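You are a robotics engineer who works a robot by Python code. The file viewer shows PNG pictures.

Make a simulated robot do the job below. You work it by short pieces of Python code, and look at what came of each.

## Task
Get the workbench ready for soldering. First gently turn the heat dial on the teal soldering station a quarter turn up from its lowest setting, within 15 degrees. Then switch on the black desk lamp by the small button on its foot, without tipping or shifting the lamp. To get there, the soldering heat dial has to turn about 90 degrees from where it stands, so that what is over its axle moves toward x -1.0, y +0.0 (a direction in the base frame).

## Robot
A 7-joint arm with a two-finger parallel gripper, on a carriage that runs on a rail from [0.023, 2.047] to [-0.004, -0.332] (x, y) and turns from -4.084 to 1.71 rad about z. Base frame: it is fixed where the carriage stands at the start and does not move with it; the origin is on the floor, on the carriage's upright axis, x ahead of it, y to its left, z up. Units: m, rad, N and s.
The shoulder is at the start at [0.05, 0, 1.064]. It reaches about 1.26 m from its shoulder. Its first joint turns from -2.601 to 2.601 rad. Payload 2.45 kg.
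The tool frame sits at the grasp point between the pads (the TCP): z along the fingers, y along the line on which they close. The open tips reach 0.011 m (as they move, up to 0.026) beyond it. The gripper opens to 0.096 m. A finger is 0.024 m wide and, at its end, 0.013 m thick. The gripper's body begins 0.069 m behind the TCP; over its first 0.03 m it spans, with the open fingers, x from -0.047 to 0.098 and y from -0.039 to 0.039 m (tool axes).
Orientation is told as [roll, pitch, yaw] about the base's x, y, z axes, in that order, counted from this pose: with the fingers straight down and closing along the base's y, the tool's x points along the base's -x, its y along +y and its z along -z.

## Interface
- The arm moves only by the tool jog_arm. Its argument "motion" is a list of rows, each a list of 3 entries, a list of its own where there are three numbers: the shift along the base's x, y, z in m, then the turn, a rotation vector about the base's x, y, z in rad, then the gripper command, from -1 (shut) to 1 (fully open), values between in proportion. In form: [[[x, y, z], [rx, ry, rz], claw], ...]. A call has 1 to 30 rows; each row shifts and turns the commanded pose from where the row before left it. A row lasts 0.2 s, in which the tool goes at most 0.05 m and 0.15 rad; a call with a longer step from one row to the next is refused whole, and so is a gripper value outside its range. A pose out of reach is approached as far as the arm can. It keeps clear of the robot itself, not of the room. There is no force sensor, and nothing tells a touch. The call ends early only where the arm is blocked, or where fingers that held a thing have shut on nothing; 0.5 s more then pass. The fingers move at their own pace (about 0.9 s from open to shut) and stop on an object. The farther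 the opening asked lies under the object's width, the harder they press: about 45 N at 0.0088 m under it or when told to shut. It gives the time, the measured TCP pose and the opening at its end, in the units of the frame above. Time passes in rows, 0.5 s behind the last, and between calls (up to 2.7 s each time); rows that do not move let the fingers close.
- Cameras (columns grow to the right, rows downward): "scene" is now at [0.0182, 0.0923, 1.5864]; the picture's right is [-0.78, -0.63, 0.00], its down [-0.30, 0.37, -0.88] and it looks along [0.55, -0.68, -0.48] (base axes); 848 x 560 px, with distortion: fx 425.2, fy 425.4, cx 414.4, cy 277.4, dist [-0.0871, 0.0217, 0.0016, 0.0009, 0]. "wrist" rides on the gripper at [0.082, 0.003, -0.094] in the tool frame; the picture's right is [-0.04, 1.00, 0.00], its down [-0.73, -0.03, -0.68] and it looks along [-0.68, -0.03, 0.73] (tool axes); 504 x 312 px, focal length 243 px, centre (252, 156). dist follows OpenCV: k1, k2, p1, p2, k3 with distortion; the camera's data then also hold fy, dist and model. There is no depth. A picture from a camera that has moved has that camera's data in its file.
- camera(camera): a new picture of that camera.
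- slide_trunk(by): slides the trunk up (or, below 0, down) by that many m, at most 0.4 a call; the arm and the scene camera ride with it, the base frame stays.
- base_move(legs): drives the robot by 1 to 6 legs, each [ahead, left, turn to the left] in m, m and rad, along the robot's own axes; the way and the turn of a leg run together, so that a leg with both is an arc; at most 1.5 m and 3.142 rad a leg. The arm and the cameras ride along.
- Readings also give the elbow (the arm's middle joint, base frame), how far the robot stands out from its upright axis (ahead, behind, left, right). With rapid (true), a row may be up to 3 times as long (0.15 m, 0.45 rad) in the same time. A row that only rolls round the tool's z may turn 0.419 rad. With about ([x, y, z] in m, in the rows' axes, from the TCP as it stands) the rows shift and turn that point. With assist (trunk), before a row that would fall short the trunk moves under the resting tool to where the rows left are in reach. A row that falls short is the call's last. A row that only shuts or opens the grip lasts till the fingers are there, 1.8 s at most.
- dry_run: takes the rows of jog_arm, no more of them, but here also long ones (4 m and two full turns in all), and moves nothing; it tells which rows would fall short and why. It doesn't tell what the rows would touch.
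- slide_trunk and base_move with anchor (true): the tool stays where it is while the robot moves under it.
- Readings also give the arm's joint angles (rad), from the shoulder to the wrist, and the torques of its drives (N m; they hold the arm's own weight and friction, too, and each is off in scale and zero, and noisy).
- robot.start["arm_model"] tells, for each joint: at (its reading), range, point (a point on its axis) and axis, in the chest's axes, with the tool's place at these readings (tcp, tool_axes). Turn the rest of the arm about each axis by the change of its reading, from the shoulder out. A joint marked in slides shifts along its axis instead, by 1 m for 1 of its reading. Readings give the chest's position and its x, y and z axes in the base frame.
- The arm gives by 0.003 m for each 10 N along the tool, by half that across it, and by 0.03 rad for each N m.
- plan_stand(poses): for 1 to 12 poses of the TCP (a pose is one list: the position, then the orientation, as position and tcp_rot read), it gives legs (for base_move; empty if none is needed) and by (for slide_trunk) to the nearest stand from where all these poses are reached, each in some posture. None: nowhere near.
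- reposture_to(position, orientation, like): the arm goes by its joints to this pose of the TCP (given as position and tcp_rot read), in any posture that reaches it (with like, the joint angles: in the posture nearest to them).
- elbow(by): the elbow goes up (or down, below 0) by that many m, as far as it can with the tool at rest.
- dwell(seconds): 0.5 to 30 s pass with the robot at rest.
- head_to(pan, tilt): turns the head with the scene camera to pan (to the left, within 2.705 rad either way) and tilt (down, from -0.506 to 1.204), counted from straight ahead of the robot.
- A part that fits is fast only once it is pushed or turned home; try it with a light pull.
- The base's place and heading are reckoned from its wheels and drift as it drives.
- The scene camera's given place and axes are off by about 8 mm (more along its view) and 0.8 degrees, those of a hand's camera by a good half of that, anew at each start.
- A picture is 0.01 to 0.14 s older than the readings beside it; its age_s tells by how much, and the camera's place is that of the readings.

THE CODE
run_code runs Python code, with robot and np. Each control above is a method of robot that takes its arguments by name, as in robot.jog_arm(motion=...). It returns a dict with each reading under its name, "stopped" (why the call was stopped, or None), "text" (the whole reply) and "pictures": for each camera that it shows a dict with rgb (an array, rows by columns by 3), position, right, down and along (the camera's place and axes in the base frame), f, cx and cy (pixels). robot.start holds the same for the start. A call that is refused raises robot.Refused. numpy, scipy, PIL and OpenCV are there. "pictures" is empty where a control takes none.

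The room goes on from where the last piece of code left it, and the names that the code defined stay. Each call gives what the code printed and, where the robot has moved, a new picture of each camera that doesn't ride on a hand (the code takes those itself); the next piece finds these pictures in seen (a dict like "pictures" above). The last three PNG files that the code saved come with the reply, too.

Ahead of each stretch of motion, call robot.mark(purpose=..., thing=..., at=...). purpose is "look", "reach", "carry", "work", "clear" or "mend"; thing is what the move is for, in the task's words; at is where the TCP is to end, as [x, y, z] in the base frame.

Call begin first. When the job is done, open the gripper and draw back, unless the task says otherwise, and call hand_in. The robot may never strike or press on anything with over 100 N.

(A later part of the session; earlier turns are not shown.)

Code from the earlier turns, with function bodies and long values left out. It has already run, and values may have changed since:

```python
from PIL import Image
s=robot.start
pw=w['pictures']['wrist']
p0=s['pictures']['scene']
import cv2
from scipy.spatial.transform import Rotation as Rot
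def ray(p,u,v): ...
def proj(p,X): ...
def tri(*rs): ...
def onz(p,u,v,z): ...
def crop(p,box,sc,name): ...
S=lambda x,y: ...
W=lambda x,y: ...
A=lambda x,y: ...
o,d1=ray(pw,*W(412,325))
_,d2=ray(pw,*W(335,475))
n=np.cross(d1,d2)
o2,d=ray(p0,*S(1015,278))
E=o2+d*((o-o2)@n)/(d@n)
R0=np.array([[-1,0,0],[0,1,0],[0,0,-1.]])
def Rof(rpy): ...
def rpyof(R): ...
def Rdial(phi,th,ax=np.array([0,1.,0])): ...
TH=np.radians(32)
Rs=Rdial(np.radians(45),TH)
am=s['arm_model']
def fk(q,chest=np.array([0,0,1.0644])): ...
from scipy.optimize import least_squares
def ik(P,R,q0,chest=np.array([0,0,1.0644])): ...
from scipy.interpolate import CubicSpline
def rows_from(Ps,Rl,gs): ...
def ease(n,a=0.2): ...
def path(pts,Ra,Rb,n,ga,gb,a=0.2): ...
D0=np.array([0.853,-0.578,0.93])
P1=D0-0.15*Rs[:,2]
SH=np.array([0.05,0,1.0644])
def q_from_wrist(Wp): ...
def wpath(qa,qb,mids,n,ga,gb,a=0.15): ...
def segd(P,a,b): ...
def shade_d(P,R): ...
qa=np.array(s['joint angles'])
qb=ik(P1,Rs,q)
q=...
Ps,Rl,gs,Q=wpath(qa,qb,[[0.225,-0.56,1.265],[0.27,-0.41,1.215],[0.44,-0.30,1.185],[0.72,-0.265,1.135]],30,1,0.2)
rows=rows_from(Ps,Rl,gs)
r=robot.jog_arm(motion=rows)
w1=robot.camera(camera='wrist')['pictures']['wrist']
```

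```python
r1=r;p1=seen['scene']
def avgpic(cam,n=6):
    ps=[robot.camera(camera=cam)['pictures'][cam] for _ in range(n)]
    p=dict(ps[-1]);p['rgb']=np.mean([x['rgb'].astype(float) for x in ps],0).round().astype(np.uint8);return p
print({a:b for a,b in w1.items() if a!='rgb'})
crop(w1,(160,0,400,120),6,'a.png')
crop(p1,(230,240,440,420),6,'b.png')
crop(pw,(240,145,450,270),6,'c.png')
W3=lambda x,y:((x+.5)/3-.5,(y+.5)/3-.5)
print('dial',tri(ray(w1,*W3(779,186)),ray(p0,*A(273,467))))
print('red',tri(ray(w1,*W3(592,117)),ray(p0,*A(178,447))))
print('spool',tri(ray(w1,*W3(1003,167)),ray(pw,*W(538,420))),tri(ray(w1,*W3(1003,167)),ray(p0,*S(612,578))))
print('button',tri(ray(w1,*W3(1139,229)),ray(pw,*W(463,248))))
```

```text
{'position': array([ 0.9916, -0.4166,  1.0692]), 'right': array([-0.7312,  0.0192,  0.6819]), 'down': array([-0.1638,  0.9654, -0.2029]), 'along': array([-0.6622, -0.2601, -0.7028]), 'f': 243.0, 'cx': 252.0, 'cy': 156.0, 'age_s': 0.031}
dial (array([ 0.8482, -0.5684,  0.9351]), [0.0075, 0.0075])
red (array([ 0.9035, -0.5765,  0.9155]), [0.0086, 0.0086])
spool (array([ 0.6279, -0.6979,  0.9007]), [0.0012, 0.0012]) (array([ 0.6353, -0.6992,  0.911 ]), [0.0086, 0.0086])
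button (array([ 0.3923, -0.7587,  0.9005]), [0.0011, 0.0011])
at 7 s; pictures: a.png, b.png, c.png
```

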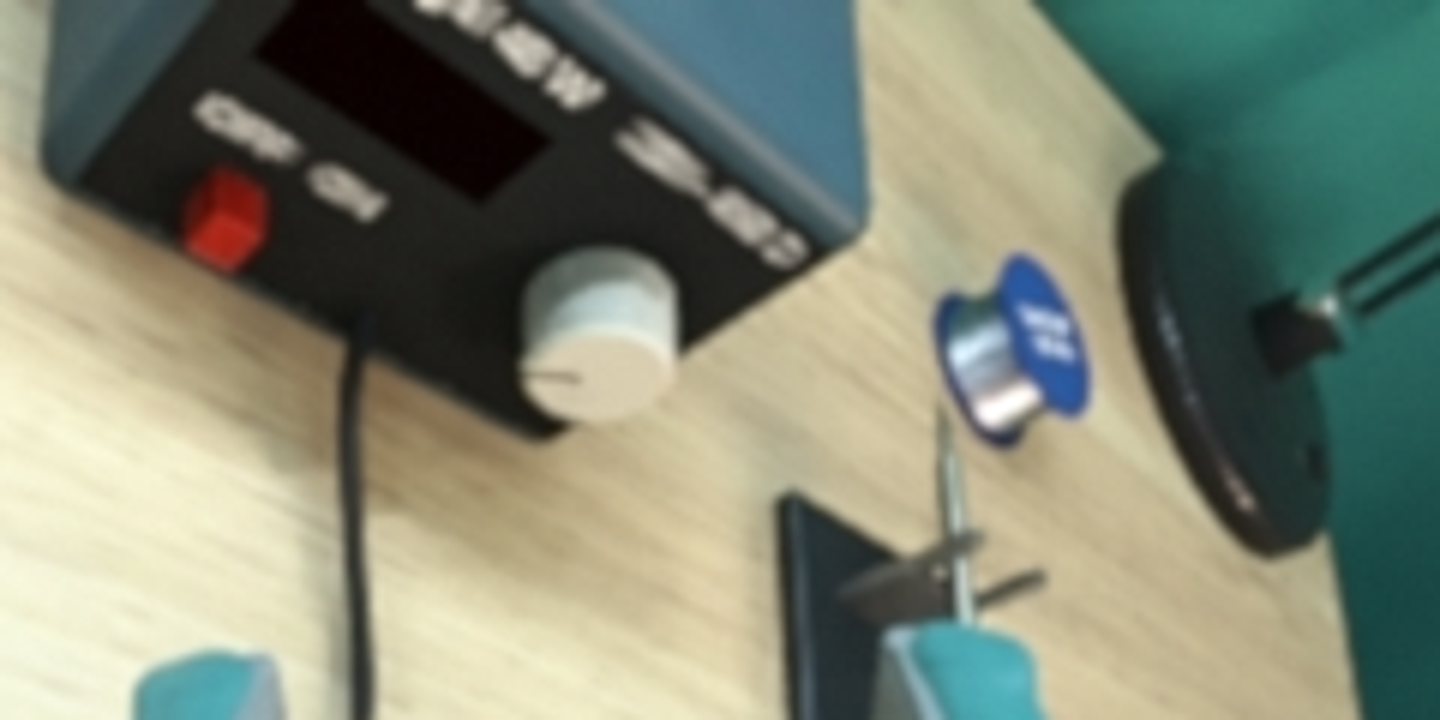

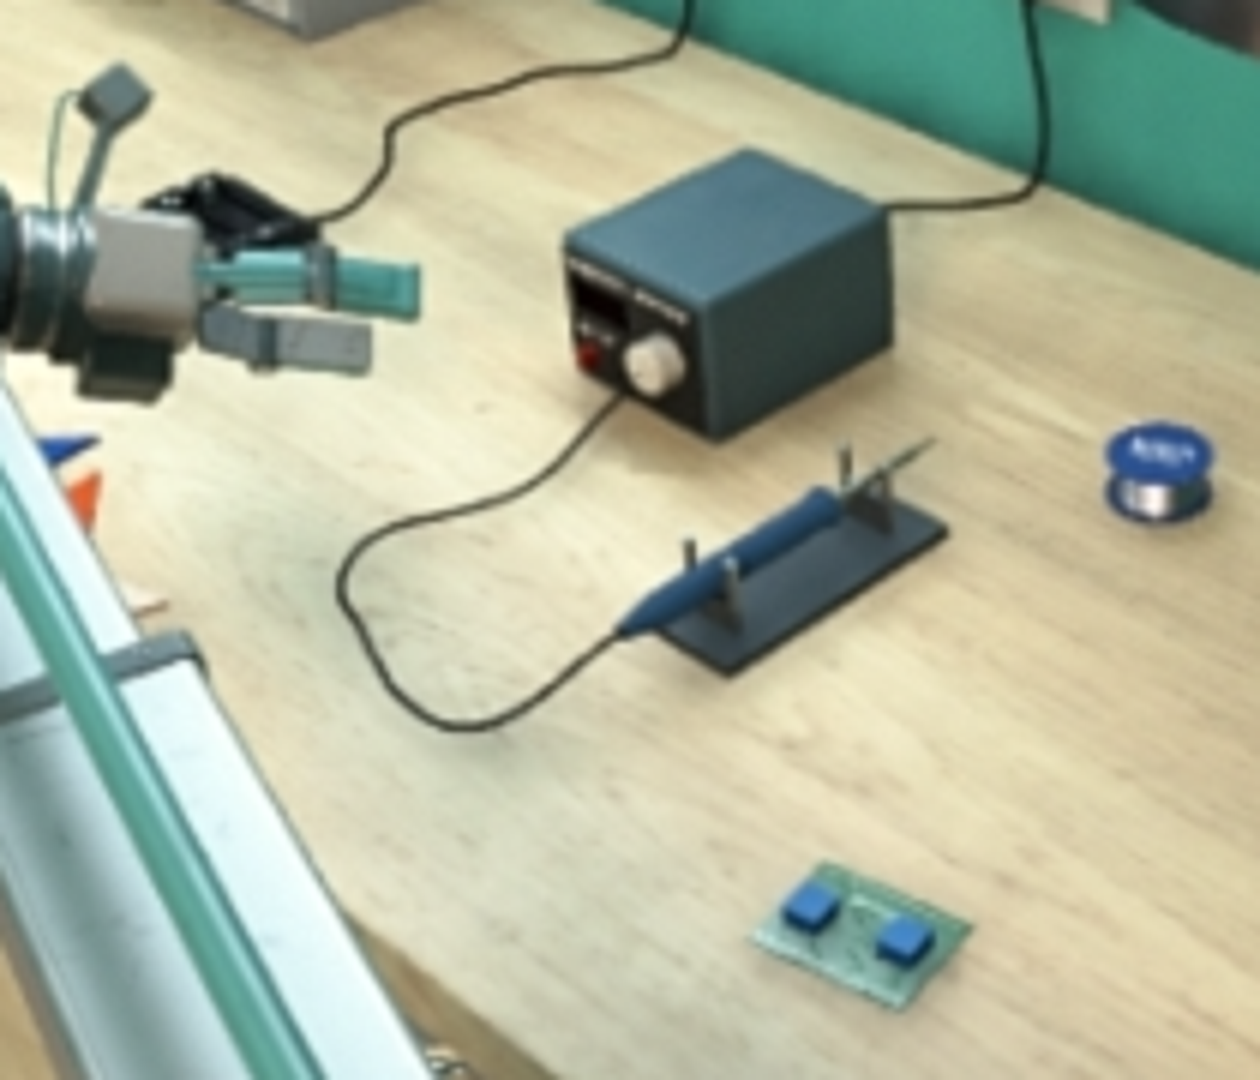

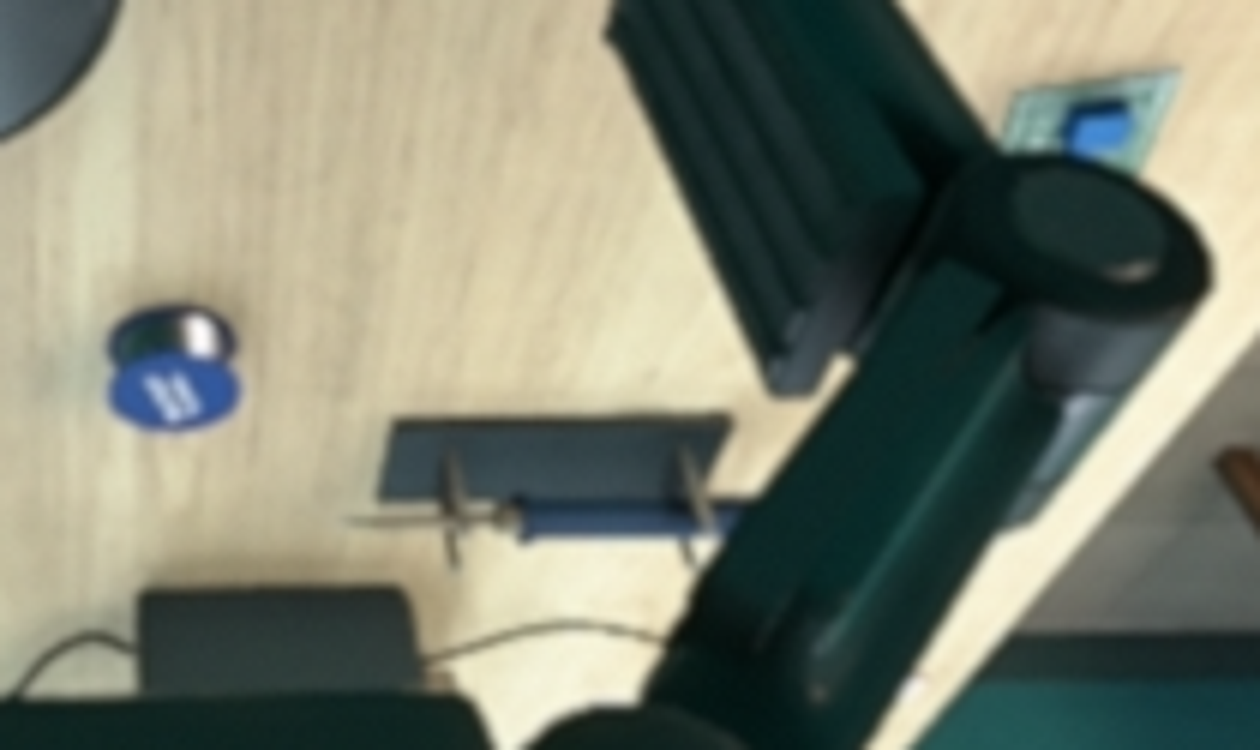

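```python
def C(x0,y0,sc): return lambda x,y:(x0+(x+.5)/sc-.5,y0+(y+.5)/sc-.5)
a=C(160,0,6);b=C(230,240,6);c=C(240,145,6);c7=C(150,70,7);b12=C(460,295,12)
views={'s':(p0,None),'w0':(pw,s),'w1':(w1,r1)}
obs={
'spool':{'w1':a(1046,335),'s':b(1160,452),'w0':c(174,393)},
'irontip':{'w1':a(940,405),'s':b(935,438),'w0':c(346,521)},
'prong':{'w1':a(982,537),'s':b(846,447),'w0':c(456,567)},
'st1':{'w1':a(795,492),'w0':c(378,500)},
'st2':{'s':b(947,528),'w0':c(394,423)},
'st3':{'s':b(729,668),'w0':c(731,418)},
'pcb1':{'s':b(973,927),'w0':c(1014,90),'w1':W3(1124,640)},
'pcb2':{'s':b(898,1009),'w0':c(1181,68),'w1':W3(1142,717)},
'pcb3':{'s':b(750,938),'w1':W3(1096,745)},
'blk':{'s':b(906,936),'w0':c(1100,133),'w1':W3(1138,680)},
'bc1':{'s':(553,333),'w0':W(279,155),'w1':a(1163,153)},
'bc2':{'s':(410,487),'w1':W3(1246,848)},
'button':{'w0':c7(576,380),'w1':a(1314,460),'s':b12(578,520)},
'dial':{'w1':a(600,376),'s':b(646,372)},
'red':{'w1':a(212,240),'s':b(586,359)},
'stn':{'w1':a(540,442),'s':b(716,443),'w0':c(405,590)},
}
# finger-tip inner corners: (view, reading, sign x, sign y, pixel)
fobs=[('w1',r1,1,-1,W3(615,328)),('w1',r1,-1,-1,W3(637,425)),('w1',r1,1,1,W3(922,318)),('w1',r1,-1,1,W3(907,412)),('s',r1,1,-1,b(372,323)),('s',r1,-1,-1,b(370,372))]
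def corr(p,e):
    M=np.stack([p['right'],p['down'],p['along']],1);q=dict(p)
    q['position']=np.array(p['position'])+M@e[:3];M2=M@Rot.from_rotvec(e[3:6]).as_matrix()
    q['right'],q['down'],q['along']=M2.T
    if 'dist' not in p: q['cx']=p['cx']-.5;q['cy']=p['cy']-.5
    return q
def bundle():
    names=list(obs)
    X0=np.array([tri(*[ray(views[v][0],*uv) for v,uv in obs[n].items()])[0] for n in names])
    def f(x,show=False):
        es,ew,(hw,tz)=x[:6],x[6:12],x[12:14];X=x[14:].reshape(-1,3)
        cams={v:corr(p,es if v[0]=='s' else ew) for v,(p,_) in views.items()}
        res=[es[:3]/[.006,.006,.012],es[3:]/.01,ew[:3]/[.003,.003,.006],ew[3:]/.006,[(hw-.0115)/.001,(tz-.021)/.003]]
        for n,P in zip(names,X):
            e=[proj(cams[v],P)[0]-uv for v,uv in obs[n].items()]
            res+=[k/.7 for k in e]
            if show: print(n,P,np.round(np.ravel(e),1))
        for v,rd,sx,sy,uv in fobs:
            P=np.array(rd['position'])+Rof(rd['tcp_rot'])@[sx*hw,sy*rd['opening']/2,tz]
            e=proj(cams[v],P)[0]-uv;res.append(e/.8)
            if show: print('f',v,e)
        return np.concatenate(res)
    o=least_squares(f,np.r_[np.zeros(12),.0115,.021,X0.ravel()],loss='soft_l1',x_scale=.01)
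    f(o.x,True);print(o.x[:6],o.x[6:12],o.x[12:14])
    sd=np.sqrt(np.diag(np.linalg.inv(o.jac.T@o.jac)));print('sd',sd[6:14],{n:sd[14:].reshape(-1,3)[i] for i,n in enumerate(names) if n in('dial','button')})
    return o.x[:6],o.x[6:12],dict(zip(names,o.x[14:].reshape(-1,3)))
es,ew,PT=bundle()
```

```text
spool [ 0.6297 -0.6973  0.9033] [-0.1 -0.2  0.2 -0.2  0.4 -0.1]
irontip [ 0.7118 -0.6296  0.9121] [-0.   0.5  0.  -0.3 -0.6  0.3]
prong [ 0.724  -0.5838  0.9258] [-0.1 -0.1  0.1 -0.3  0.3 -0.2]
st1 [ 0.7383 -0.608   0.8865] [-0.  -0.1  0.2 -0.1]
st2 [ 0.6847 -0.6069  0.8838] [ 0.   0.2 -0.   0.1]
st3 [ 0.6862 -0.4705  0.8853] [ 0.1  0.4 -0.1  0.3]
pcb1 [ 0.5041 -0.4248  0.8839] [ 0.1  0.1  1.4  0.3 -0.5 -0.8]
pcb2 [ 0.4968 -0.3769  0.8844] [ 0.5 -0.   0.7  0.5 -0.7 -0.2]
pcb3 [ 0.5652 -0.3664  0.8843] [-0.1  0.1  0.  -0.1]
blk [ 0.5149 -0.3996  0.8929] [ 0.  -0.3  0.3 -0.1 -0.2 -0.1]
bc1 [ 0.3375 -0.9213  0.8359] [-3.3  2.7 -6.   0.4  0.4 19.5]
bc2 [ 0.3235 -0.2728  0.8812] [-0.   0.   0.  -0.1]
button [ 0.392  -0.7577  0.9012] [ 0.4 -0.  -0.4 -0.2  0.5 -0.5]
dial [ 0.8445 -0.5684  0.9246] [ 0. -0. -0.  0.]
red [ 0.9042 -0.5771  0.9008] [ 0.1 -0.2 -0.3  0.9]
stn [ 0.8206 -0.5867  0.8845] [ 0.1 -0.1 -0.3 -0.1  0.2 -0.5]
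f w1 [0.4993 0.1209]
f w1 [-0.5984 -0.4176]
f w1 [-0.4525 -0.2688]
f w1 [0.2993 0.8657]
f s [-0.2974  0.0697]
f s [ 0.1256 -0.4797]
[ 0.0073  0.001   0.0017 -0.0123 -0.0068  0.0011] [-0.0031  0.0002 -0.0056 -0.0012  0.0025  0.0046] [0.0115 0.0224]
sd [0.0007 0.0017 0.002  0.0027 0.004  0.004  0.0004 0.0022] {'button': array([0.0019, 0.0019, 0.0027]), 'dial': array([0.0017, 0.0023, 0.0018])}
at 7 s; pictures: none, as the robot has not moved
```

```python
del obs['bc1']['w1']
es,ew,PT=bundle()
c1=corr(w1,ew);cs_=corr(p0,es);c0=corr(pw,ew)
def hdir(p,u1,u2):
    n=np.cross(ray(p,*u1)[1],ray(p,*u2)[1]);d=np.cross(n,[0,0,1]);d/=np.linalg.norm(d);return d
print('bottom edge',hdir(c1,a(75,196),a(530,438)),'display',hdir(c1,a(254,52),a(478,206)),hdir(c1,a(365,0),a(553,141)),'top side',hdir(c1,a(857,10),a(869,205)))
print('scene',hdir(cs_,b(716,443),b(893,345)),hdir(cs_,b(566,236),b(746,148)),hdir(cs_,b(750,148),b(885,207)),'w0',hdir(c0,c(145,591),c(400,587)))
def ony(p,uv,y):
    o,d=ray(p,*uv);return o+d*(y-o[1])/d[1]
D=PT['dial']
for uv in [a(523,378),a(677,372),a(600,423),a(600,329),a(528,375),a(582,379)]: print(ony(c1,uv,D[1])-D)
from PIL import ImageDraw
def overlay(p,box,sc,name,curves):
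    im=Image.fromarray(p['rgb']).crop(box).resize(((box[2]-box[0])*sc,(box[3]-box[1])*sc),Image.BICUBIC);dr=ImageDraw.Draw(im)
    for X,col in curves:
        for u,v in (proj(p,X)-box[:2]+.5)*sc-.5: dr.ellipse([u-1.5,v-1.5,u+1.5,v+1.5],fill=col)
    im.save(name)
t=np.linspace(0,2*np.pi,40)
circ=lambda Cc,rad:Cc+rad*np.stack([np.cos(t),0*t,np.sin(t)],1)
overlay(c1,(230,25,290,85),15,'a.png',[(circ(D,.0125),'red'),(circ(D-[0,.018,0],.013),'yellow'),(D,'red')])
```

```text
spool [ 0.6285 -0.6982  0.9035] [-0.1 -0.1  0.2  0.2  0.2  0.1]
irontip [ 0.7109 -0.6305  0.9121] [-0.   0.5  0.1 -0.1 -0.8  0.5]
prong [ 0.7232 -0.5846  0.9256] [-0.1 -0.   0.2 -0.1  0.2 -0. ]
st1 [ 0.7373 -0.609   0.8862] [-0. -0.  0. -0.]
st2 [ 0.6833 -0.6076  0.884 ] [ 0.1  0.3 -0.1  0.3]
st3 [ 0.6856 -0.4711  0.8851] [ 0.1  0.3 -0.1  0.3]
pcb1 [ 0.5039 -0.4254  0.8835] [-0.   0.   1.1  0.1 -0.4 -0.9]
pcb2 [ 0.4966 -0.3773  0.884 ] [ 0.3 -0.1  0.5  0.3 -0.5 -0.1]
pcb3 [ 0.5649 -0.3668  0.8836] [-0.1  0.1  0.  -0.1]
blk [ 0.5148 -0.3999  0.8925] [-0.1 -0.3  0.2 -0.3 -0.1 -0.1]
bc1 [ 0.3173 -0.8892  0.8777] [-0.3 -0.2 -0.  -0.2]
bc2 [ 0.3229 -0.273   0.88  ] [-0.1  0.   0.  -0.1]
button [ 0.3905 -0.7578  0.9022] [ 0.1  0.1 -0.1 -0.1  0.2  0.1]
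dial [ 0.844  -0.5692  0.9245] [-0.  0.  0. -0.]
red [ 0.9037 -0.5782  0.9006] [ 0.1 -0.2 -0.3  0.8]
stn [ 0.8199 -0.5877  0.8842] [ 0.1 -0.1 -0.2 -0.1  0.  -0.3]
f w1 [0.4822 0.2655]
f w1 [-0.5659 -0.3139]
f w1 [-0.5263 -0.4092]
f w1 [0.3192 0.7063]
f s [-0.2607 -0.126 ]
f s [ 0.1393 -0.7031]
[ 0.0019  0.0008 -0.0022 -0.0113 -0.0015 -0.0042] [-0.0032  0.     -0.0052  0.0004  0.0029  0.0074] [0.0115 0.0231]
sd [0.0007 0.0018 0.0021 0.0027 0.0039 0.0039 0.0003 0.0023] {'button': array([0.0017, 0.0017, 0.0025]), 'dial': array([0.0017, 0.0023, 0.0018])}
bottom edge [ 1.     -0.0097  0.    ] display [ 0.9991 -0.0414  0.    ] [ 0.9994 -0.0332  0.    ] top side [-0.0584 -0.9983  0.    ]
scene [ 0.0352  0.9994 -0.    ] [ 0.0027  1.     -0.    ] [ 0.9999 -0.0133  0.    ] w0 [-0.0244 -0.9997  0.    ]
[ 0.0094  0.     -0.0088]
[-0.009   0.      0.0092]
[-0.0093  0.     -0.0093]
[0.0084 0.     0.0084]
[ 0.0093  0.     -0.0077]
[ 0.0017  0.     -0.0025]
at 7 s; pictures: a.png
```

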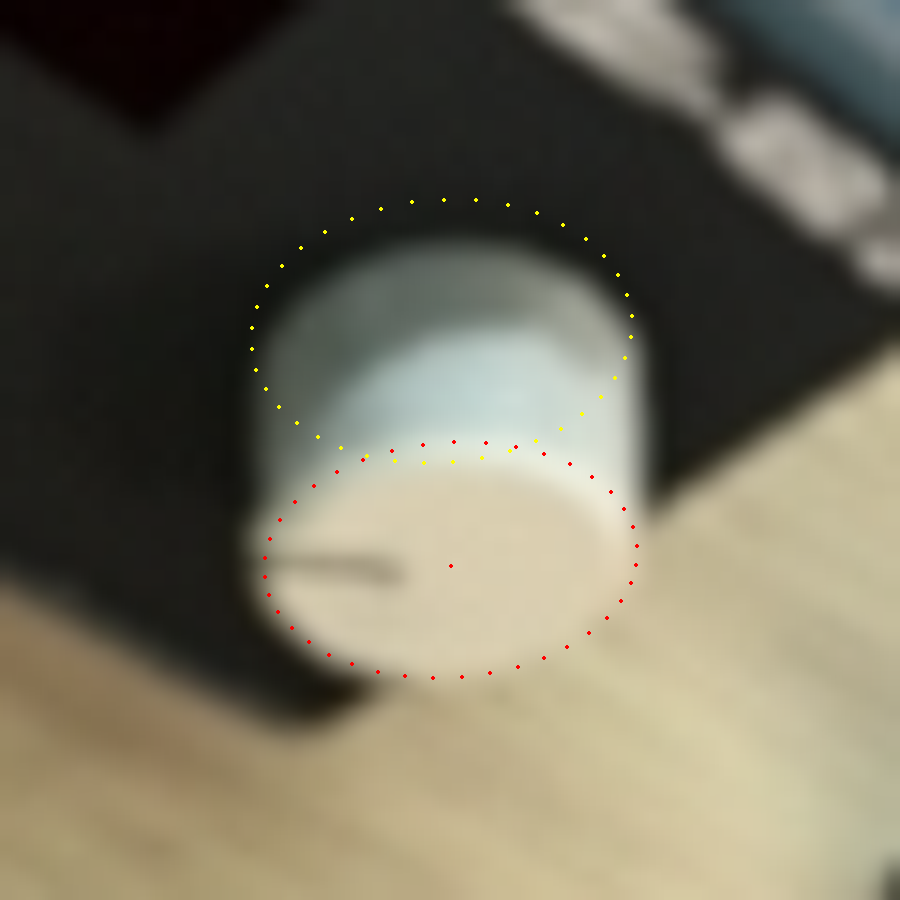

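```python
ax=np.array([0.025,1,0]);ax/=np.linalg.norm(ax)
TH=np.radians(24);Rg=Rdial(np.radians(45),TH,ax)
Pg=D-Rg@[0,0,0.0155];P2=Pg-0.032*Rg[:,2]
Ps,Rl,gs=path([r['position'],P2],Rof(r['tcp_rot']),Rg,8,0.2,-0.05,a=.3)
rows=rows_from(Ps,Rl,gs)
robot.mark(purpose='reach',thing='heat dial on the soldering station',at=list(map(float,Pg)))
r=r2=robot.jog_arm(motion=rows);print(r['text'],P2,rpyof(Rg))
w2=robot.camera(camera='wrist')['pictures']['wrist']
c2=corr(w2,ew)
overlay(c2,(160,30,360,190),6,'a.png',[(circ(D,.013),'red'),(circ(D-.015*ax,.013),'yellow'),(D,'red')])
crop(w2,(0,0,504,312),3,'w.png')
```

```text
time: 8.8
position: [0.8566, -0.5253, 0.9389]
tcp_rot: [1.185, 0.7, 2.556]
opening: 0.0468
joint angles: [0.36, 1.504, 0.241, 0.236, -1.281, -1.524, -2.347]
joint torques: [1.26, 34.68, -3.43, -2.59, -1.44, -0.18, -0.08]
elbow: [0.833, -0.2931, 1.0084]
joints allow a turn about the tool's z of: [5.236, -0.524]
trunk travel left (down, up): [-0.569, 0.141]
robot x, y, heading: [-0.0004, -0.0, 0.005]
stands out: [0.972, 0.218, 2.259, 0.553]
chest position: [-0.0001, -0.0003, 1.0644]
chest axes: [[1.0, 0.0, 0.0], [0.0, 1.0, 0.0], [0.0, 0.0, 1.0]]
head pan, tilt: [-0.888, 0.499] [ 0.8587 -0.5262  0.9382] [1.1845 0.7023 2.5547]
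at 9 s; pictures: scene, a.png, w.png
```

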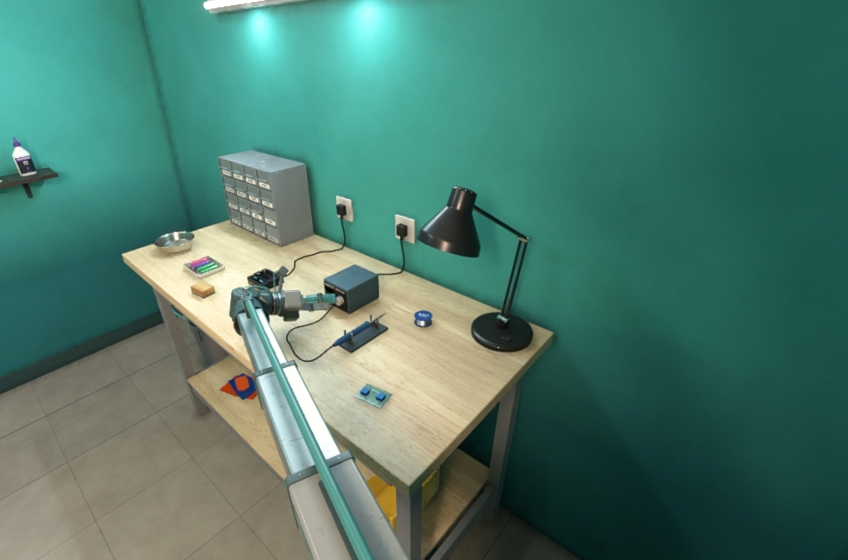

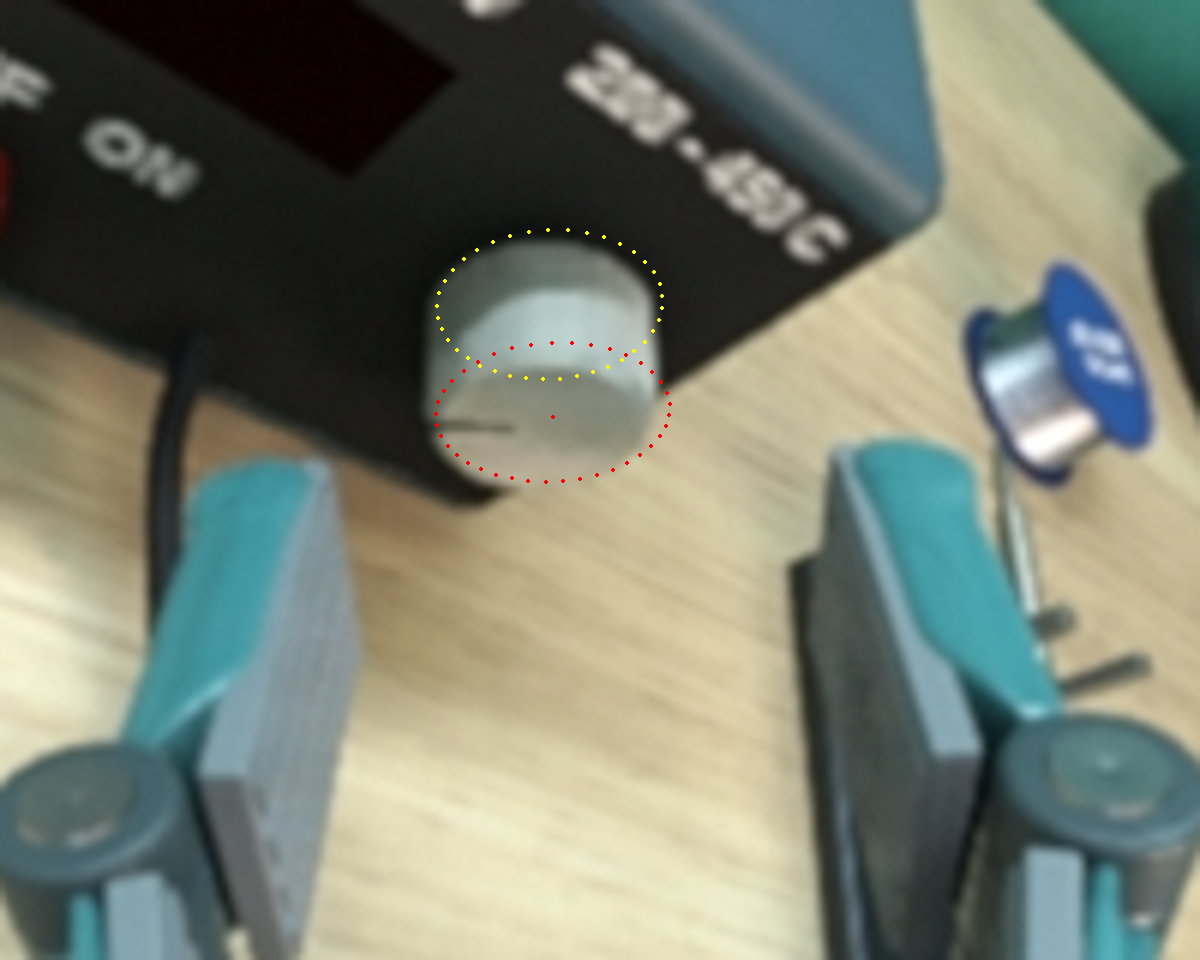

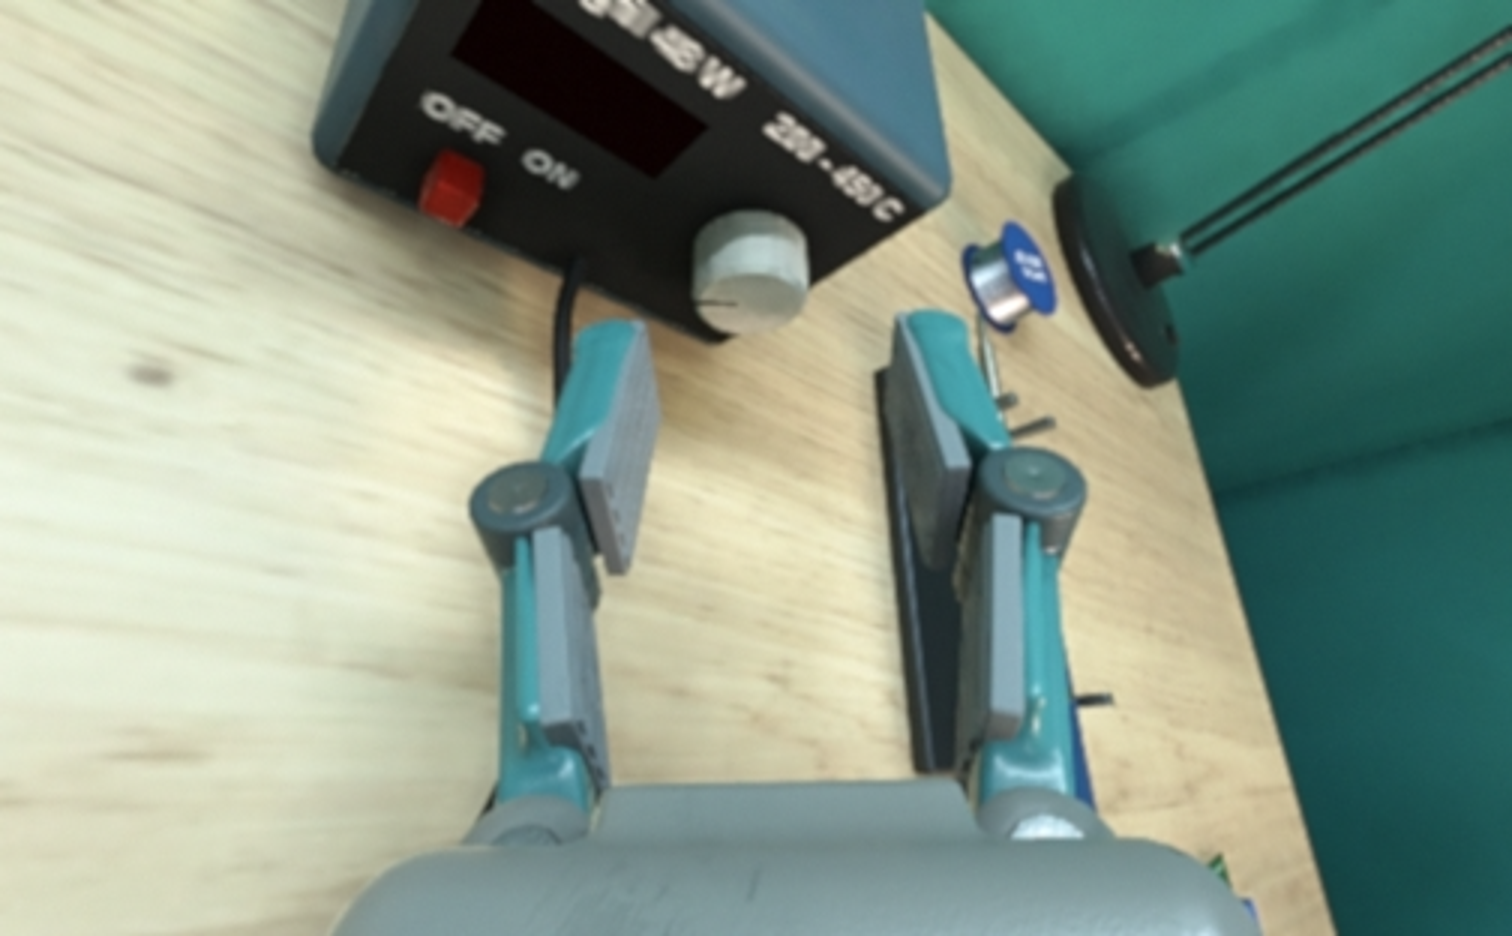

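```python
Mc=Rof(s['tcp_rot']).T@np.stack([pw['right'],pw['down'],pw['along']],1);tc=Rof(s['tcp_rot']).T@(pw['position']-np.array(s['position']))
print(Mc,tc)
for rd,p in((r1,w1),(r2,w2)):
    print(Rof(rd['tcp_rot']).T@(p['position']-np.array(rd['position'])))
def toolof(p):
    R=Rot.from_matrix(np.stack([p['right'],p['down'],p['along']],1)@Mc.T).as_matrix();return {'position':p['position']-R@tc,'tcp_rot':rpyof(R)}
wb=robot.camera(camera='wrist');print({k:v for k,v in wb.items() if k!='pictures'});w2b=wb['pictures']['wrist']
print(w2['position'],w2b['position'],toolof(w1),toolof(w2),toolof(w2b))
g=lambda p:cv2.cvtColor(p['rgb'],cv2.COLOR_RGB2GRAY).astype(np.float32)
print(cv2.phaseCorrelate(g(w2)[0:100,100:330],g(w2b)[0:100,100:330]))
a2=C(160,30,6)
views['w2']=(w2,r2)
obs['dial']['w2']=a2(542,425);obs['spool']['w2']=a2(1099,355);obs['red']['w2']=W3(443,204);obs['stn']['w2']=a2(470,507);obs['prong']['w2']=a2(1070,617);obs['button']['w2']=W3(1172,335)
obs['disp1']={'w1':a(478,206),'w2':a2(348,178)};obs['disp2']={'w1':a(553,141),'w2':a2(457,73)};obs['disp3']={'w1':a(254,52),'w2':W3(450,55)}
obs['knot']={'w1':W3(436,223),'w2':W3(151,375)}
obs['prong2']={'w1':a(1044,576),'w2':a2(1147,663)}
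es,ew,PT=bundle()
```

```text
[[-0.0401 -0.7331 -0.6789]
 [ 0.9992 -0.0291 -0.0276]
 [ 0.0005 -0.6795  0.7337]] [ 0.0841  0.0021 -0.0917]
[ 0.0803  0.003  -0.0912]
[ 0.0805  0.0033 -0.0932]
{'stopped': None, 'text': 'taken', 'taken': ''}
[ 0.9345 -0.4748  1.0199] [ 0.9345 -0.4748  1.0199] {'position': array([ 0.9083, -0.4495,  0.9828]), 'tcp_rot': array([1.0802, 0.6417, 2.4154])} {'position': array([ 0.8538, -0.5223,  0.9379]), 'tcp_rot': array([1.1856, 0.6992, 2.5548])} {'position': array([ 0.8538, -0.5223,  0.9379]), 'tcp_rot': array([1.1856, 0.6992, 2.5548])}
((0.004132605848297999, 0.002121288552913825), 0.9946358737945556)
spool [ 0.6287 -0.7004  0.8999] [-0.1 -0.1  0.   0.2  0.1 -0.   0.1 -0.1]
irontip [ 0.7105 -0.6332  0.9091] [-0.   0.6  0.1 -0.1 -0.8  0.5]
prong [ 0.7227 -0.5874  0.9226] [-0.3  0.1  0.2 -0.1  0.2  0.   0.1 -0.1]
st1 [ 0.7367 -0.6117  0.8835] [-0. -0.  0. -0.]
st2 [ 0.683  -0.6102  0.881 ] [ 0.1  0.3 -0.1  0.3]
st3 [ 0.6855 -0.4744  0.8818] [ 0.1  0.5 -0.1  0.4]
pcb1 [ 0.5039 -0.4287  0.8802] [ 0.1  0.1  1.2  0.3 -0.5 -0.9]
pcb2 [ 0.4966 -0.3809  0.8806] [ 0.5 -0.   0.7  0.5 -0.7 -0.2]
pcb3 [ 0.5648 -0.3703  0.8809] [-0.  0.  0. -0.]
blk [ 0.5146 -0.4035  0.8892] [ 0.  -0.2  0.3 -0.1 -0.2 -0.1]
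bc1 [ 0.3182 -0.8911  0.8731] [-0.3 -0.3 -0.  -0.2]
bc2 [ 0.3237 -0.2768  0.8766] [-0.  0.  0. -0.]
button [ 0.3912 -0.7592  0.8979] [ 0.1 -0.1  0.4  0.1 -0.1  0.3 -0.2 -0.6]
dial [ 0.8432 -0.5722  0.9221] [-0.4 -0.   0.  -0.1  0.3  0. ]
red [ 0.9034 -0.58    0.8998] [-0.3 -0.3 -0.7  0.4  0.3  0.1]
stn [ 0.8193 -0.5906  0.8816] [-0.4 -0.  -0.2 -0.1  0.1 -0.3  0.3 -0.1]
disp1 [ 0.8742 -0.5838  0.9283] [-0.   0.1  0.  -0. ]
disp2 [ 0.874  -0.5842  0.9448] [-0.1  0.   0.  -0. ]
disp3 [ 0.9143 -0.5837  0.9293] [-0.3  0.6  0.2 -0.3]
knot [ 0.9376 -0.5379  0.8824] [ 0.   0.1 -0.  -0.1]
prong2 [ 0.6949 -0.5873  0.9224] [-0.2  0.3  0.1 -0.2]
f w1 [0.2075 0.2687]
f w1 [-0.6961 -0.3565]
f w1 [-0.3828 -0.3613]
f w1 [0.517  0.7767]
f s [-0.1135 -0.3195]
f s [ 0.3035 -0.8921]
[ 0.0064  0.0032  0.0044 -0.0113 -0.0035 -0.0011] [-0.0023 -0.0034 -0.0016 -0.0028 -0.0028  0.0058] [0.0115 0.0273]
sd [0.0005 0.0012 0.0014 0.0019 0.003  0.0036 0.0003 0.0018] {'button': array([0.0014, 0.0014, 0.0019]), 'dial': array([0.0015, 0.0021, 0.0016])}
at 9 s; pictures: none, as the robot has not moved
```

```python
tc=np.array([.082,.003,-.094])
cmd0=np.array([0.2535,-0.718,1.1255]);cmd1=cmd0+(fk(qb)[0]-fk(np.r_[qa[:2],.1685,.1685,qa[4:]])[0]);cmd2=cmd1+(P2-np.array(r1['position']))
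def mkview(p,rd,cmd):
    t_=toolof(p);P=(t_['position']+np.array(rd['position'])+cmd)/3;print(t_['position'],rd['position'],cmd)
    q=dict(p);q['position']=P+Rof(t_['tcp_rot'])@tc
    return q,{'position':P,'tcp_rot':t_['tcp_rot'],'opening':rd['opening']}
views['w0']=mkview(pw,s,cmd0);views['w1']=mkview(w1,r1,cmd1);views['w2']=mkview(w2,r2,cmd2)
fobs=[('w1','w1',1,-1,W3(615,328)),('w1','w1',-1,-1,W3(637,425)),('w1','w1',1,1,W3(922,318)),('w1','w1',-1,1,W3(907,412)),('s','w1',1,-1,b(372,323)),('s','w1',-1,-1,b(370,372)),
('w2','w2',1,-1,a2(329,464)),('w2','w2',-1,-1,a2(363,655)),('w2','w2',1,1,a2(833,448)),('w2','w2',-1,1,a2(808,635))]
tipz=lambda op:0.026-(0.0556-np.sqrt(0.0556**2-((op-.02)/2)**2))
def bundle(show=True):
    names=list(obs);wv=[v for v in views if v[0]=='w'];k=14+3*len(wv)
    X0=np.array([tri(*[ray(views[v][0],*uv) for v,uv in obs[n].items()])[0] for n in names])
    def cams_(x):
        dv=dict(zip(wv,x[14:k].reshape(-1,3)))
        cams={v:corr(p,x[:6] if v[0]=='s' else x[6:12]) for v,(p,_) in views.items()}
        for v in wv: cams[v]['position']=cams[v]['position']+dv[v]
        return cams,dv
    def f(x,show=False):
        es,ew,(hw,dz)=x[:6],x[6:12],x[12:14];X=x[k:].reshape(-1,3);cams,dv=cams_(x)
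        res=[es[:3]/[.006,.006,.012],es[3:]/.01,ew[:3]/[.003,.003,.006],ew[3:]/.006,[(hw-.0118)/.0005,dz/.001],x[14:k]/.0007]
        for n,P in zip(names,X):
            e=[proj(cams[v],P)[0]-uv for v,uv in obs[n].items()];res+=[j/.5 for j in e]
            if show: print(n,P,np.round(np.ravel(e),1))
        for v,tv,sx,sy,uv in fobs:
            rd=views[tv][1];P=rd['position']+dv[tv]+Rof(rd['tcp_rot'])@[sx*hw,sy*rd['opening']/2,tipz(rd['opening'])+dz]
            e=proj(cams[v],P)[0]-uv;res.append(e/.7)
            if show: print('f',v,e)
        return np.concatenate(res)
    o=least_squares(f,np.r_[np.zeros(12),.0115,0,np.zeros(3*len(wv)),X0.ravel()],loss='soft_l1',x_scale=.01)
    f(o.x,show);print(o.x[:6],o.x[6:12],o.x[12:k])
    cams,dv=cams_(o.x)
    return o.x[:6],o.x[6:12],dict(zip(names,o.x[k:].reshape(-1,3))),cams,dv
es,ew,PT,cams,dv=bundle()
D=PT['dial'];Tn=views['w2'][1]['position']+dv['w2'];Rn=Rof(views['w2'][1]['tcp_rot'])
print('tool',Tn,'dial in tool',Rn.T@(D-Tn))
c2=cams['w2']
print(hdir(c2,W3(335,170),W3(705,340)),hdir(c2,W3(450,55),a2(348,178)),hdir(c2,a2(916,5),a2(944,180)))
print('panel depth',[(D-PT[n])@ax for n in('disp1','disp2','disp3','stn')])
overlay(c2,(210,55,290,125),12,'a.png',[(circ(D,.012),'red'),(circ(D-.014*ax,.0135),'yellow'),(D,'red')])
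```

```text
[ 0.2517 -0.7189  1.1231] [0.2538, -0.718, 1.1254] [ 0.2535 -0.718   1.1255]
[ 0.9094 -0.4526  0.9825] [0.9115, -0.451, 0.9844] [ 0.9094 -0.4505  0.9844]
[ 0.8551 -0.5252  0.938 ] [0.8566, -0.5253, 0.9389] [ 0.8566 -0.5257  0.9382]
spool [ 0.6306 -0.6983  0.9016] [-0.1 -0.1  0.1  0.1  0.1 -0.   0.1 -0. ]
irontip [ 0.7121 -0.6309  0.9103] [-0.   0.6  0.1 -0.2 -0.8  0.4]
prong [ 0.7243 -0.585   0.9238] [-0.2 -0.1  0.1 -0.2  0.2 -0.1  0.1  0. ]
st1 [ 0.7383 -0.6093  0.8847] [-0. -0.  0. -0.]
st2 [ 0.6844 -0.6079  0.8825] [ 0.1  0.3 -0.   0.2]
st3 [ 0.6864 -0.4721  0.8835] [ 0.1  0.4 -0.1  0.3]
pcb1 [ 0.5056 -0.427   0.8819] [-0.1  0.1  0.6  0.1 -0.2 -0.7]
pcb2 [ 0.498  -0.3791  0.8824] [ 0.4 -0.   0.1  0.2 -0.2  0.1]
pcb3 [ 0.5663 -0.3689  0.8819] [-0.1  0.   0.  -0. ]
blk [ 0.5162 -0.4015  0.8909] [-0.1 -0.2 -0.2 -0.3  0.1  0.2]
bc1 [ 0.3209 -0.8906  0.8746] [-0.2 -0.2 -0.  -0.1]
bc2 [ 0.3255 -0.2764  0.8777] [-0.  0.  0. -0.]
button [ 0.3935 -0.7577  0.9003] [ 0.1  0.   0.3  0.2  0.   0.2 -0.3 -0.5]
dial [ 0.8442 -0.5696  0.9229] [-0.1 -0.1  0.  -0.1  0.1  0.1]
red [ 0.9038 -0.5784  0.8992] [ 0.1 -0.4 -0.3  0.7  0.   0.1]
stn [ 0.8203 -0.5882  0.8825] [-0.1 -0.1 -0.2 -0.1  0.1 -0.4  0.1  0. ]
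disp1 [ 0.8727 -0.5851  0.9256] [ 0.1 -0.2 -0.1  0.1]
disp2 [ 0.8733 -0.5841  0.9435] [ 0.2 -0.1 -0.1  0.1]
disp3 [ 0.9144 -0.5836  0.9277] [-0.2  0.4  0.1 -0.2]
knot [ 0.9379 -0.5368  0.8798] [ 0.   0.1 -0.  -0.1]
prong2 [ 0.6957 -0.5856  0.9233] [-0.1  0.2  0.1 -0.1]
f w1 [0.7537 0.0555]
f w1 [-0.2627 -0.6681]
f w1 [-0.2657 -0.6728]
f w1 [0.6855 0.3562]
f s [-0.134  -0.1105]
f s [ 0.2718 -0.6952]
f w2 [0.0503 0.4019]
f w2 [-0.2529  0.1597]
f w2 [-0.9922 -0.268 ]
f w2 [0.1106 0.7706]
[ 0.0033  0.0016  0.0053 -0.0122 -0.0036 -0.0047] [-0.0026 -0.0002 -0.0021  0.0028 -0.0006  0.0053] [ 0.0115  0.0001 -0.      0.0005  0.0004  0.0005 -0.0004 -0.0011 -0.0004
 -0.      0.0003]
tool [ 0.8557 -0.5254  0.9386] dial in tool [ 0.0013 -0.0038  0.0481]
[ 0.9999 -0.0136  0.    ] [ 0.9999 -0.0153  0.    ] [-0.0351 -0.9994  0.    ]
panel depth [np.float64(0.014787802958431837), np.float64(0.013728431398533074), np.float64(0.012177237112183102), np.float64(0.019121346817779297)]
at 9 s; pictures: a.png
```

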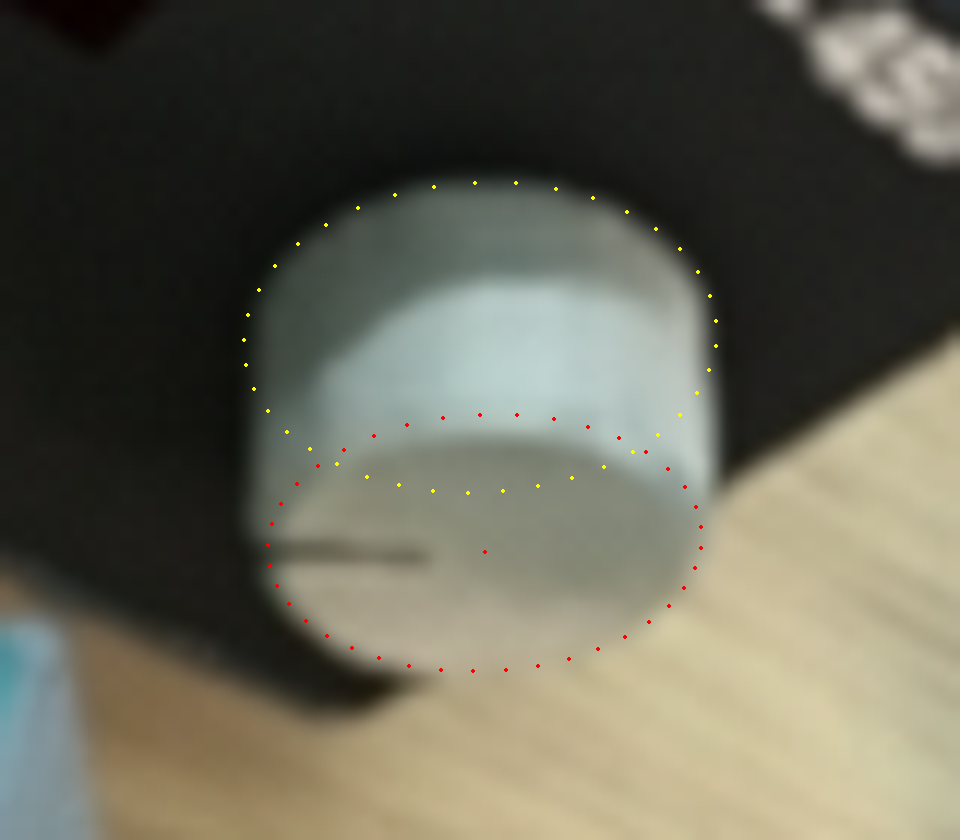

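```python
dl=Rn@(Rn.T@(D-Tn)-[0.0015,0,0.0165])
Ps,Rl,gs=path([Tn,Tn+dl],Rn,Rn,5,-0.05,-0.25,a=.3)
robot.mark(purpose='reach',thing='heat dial on the soldering station',at=list(map(float,Tn+dl)))
r=r3=robot.jog_arm(motion=rows_from(Ps,Rl,gs));print(r['text'],Tn+dl);cmd3=cmd2+dl
w3=robot.camera(camera='wrist')['pictures']['wrist']
views['w3']=mkview(w3,r3,cmd3);c3=corr(views['w3'][0],ew)
overlay(c3,(190,70,330,190),8,'a.png',[(circ(D,.012),'red'),(circ(D-.014*ax,.0135),'yellow'),(D,'red')])
```

```text
time: 10.4
position: [0.8494, -0.5546, 0.9266]
tcp_rot: [1.185, 0.7, 2.556]
opening: 0.0368
joint angles: [0.391, 1.491, 0.243, 0.239, -1.283, -1.491, -2.346]
joint torques: [0.86, 34.98, -3.73, -2.43, -1.45, -0.25, -0.07]
elbow: [0.825, -0.3201, 0.9986]
joints allow a turn about the tool's z of: [5.236, -0.524]
trunk travel left (down, up): [-0.569, 0.141]
robot x, y, heading: [-0.0004, -0.0, 0.005]
stands out: [0.966, 0.219, 2.259, 0.583]
chest position: [-0.0001, -0.0003, 1.0644]
chest axes: [[1.0, 0.0, 0.0], [0.0, 1.0, 0.0], [0.0, 0.0, 1.0]]
head pan, tilt: [-0.888, 0.499] [ 0.8484 -0.554   0.9267]
[ 0.8489 -0.5553  0.926 ] [0.8494, -0.5546, 0.9266] [ 0.8493 -0.5543  0.9262]
at 10 s; pictures: scene, a.png
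```

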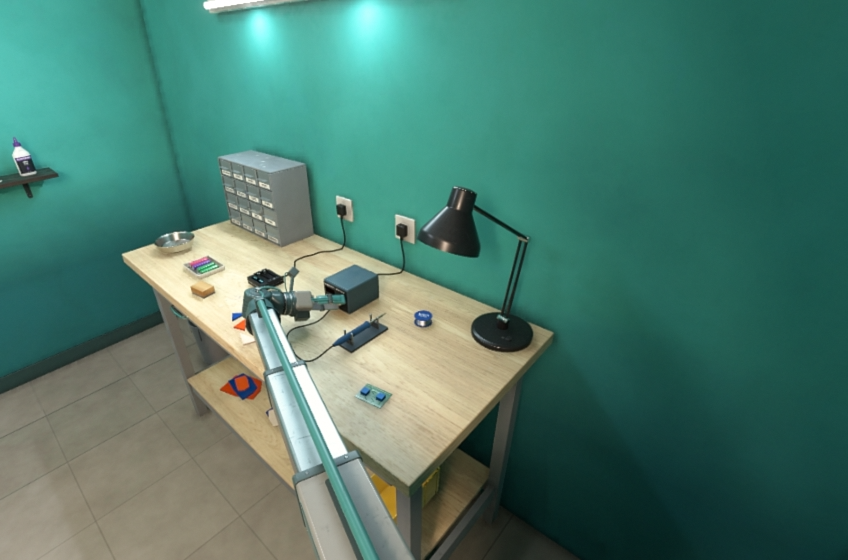

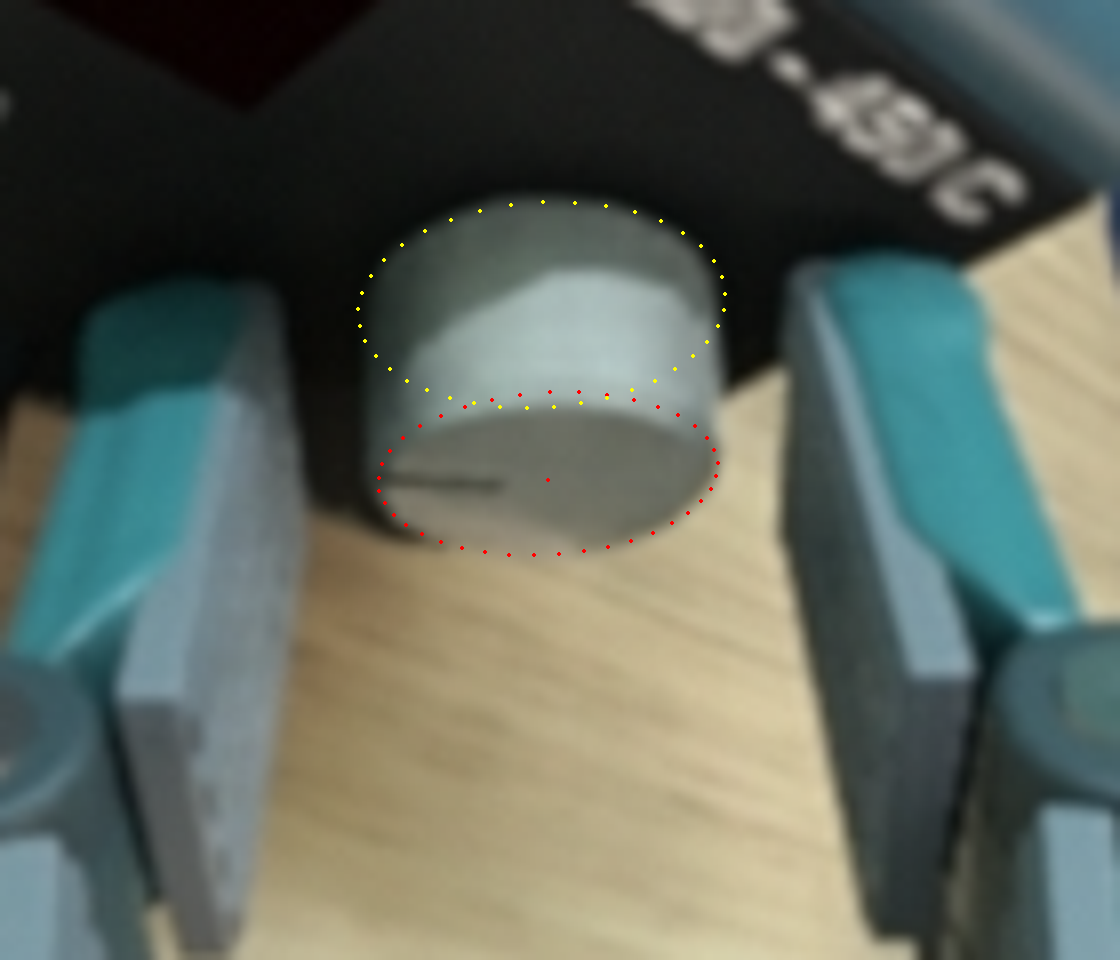

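```python
G=-0.56
about=list(map(float,D-(Tn+dl+views['w3'][1]['position'])/2))
u=ease(20,.2);turn=[[[0,0,0],list(map(float,-ax*np.pi/2*du)),G] for du in np.diff(u)]
print(about)
try: print(robot.dry_run(motion=turn,about=about)['text'])
except Exception as e: print(e)
robot.mark(purpose='work',thing='heat dial on the soldering station',at=list(map(float,D+Rot.from_rotvec(-ax*np.pi/2).apply(-np.array(about)))))
r=r4=robot.jog_arm(motion=[[[0,0,0],[0,0,0],G]]);print(r['text'])
w4=robot.camera(camera='wrist')['pictures']['wrist']
crop(w4,(190,70,330,190),8,'a.png')
```

```text
[-0.004587602424152015, -0.015226464761494474, -0.003583360823324666]
every row is in reach
time: 11.1
position: [0.849, -0.5546, 0.9269]
tcp_rot: [1.187, 0.7, 2.554]
opening: 0.0244
joint angles: [0.391, 1.491, 0.243, 0.239, -1.285, -1.492, -2.344]
joint torques: [0.44, 34.74, -2.9, -1.8, -1.16, 0.05, -0.14]
elbow: [0.825, -0.3201, 0.9986]
joints allow a turn about the tool's z of: [5.236, -0.524]
trunk travel left (down, up): [-0.569, 0.141]
robot x, y, heading: [-0.0004, -0.0, 0.005]
stands out: [0.965, 0.219, 2.259, 0.583]
chest position: [-0.0002, -0.0002, 1.0645]
chest axes: [[1.0, -0.0001, 0.0001], [0.0001, 1.0, -0.0001], [-0.0001, 0.0001, 1.0]]
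head pan, tilt: [-0.888, 0.499]
at 11 s; pictures: scene, a.png
```

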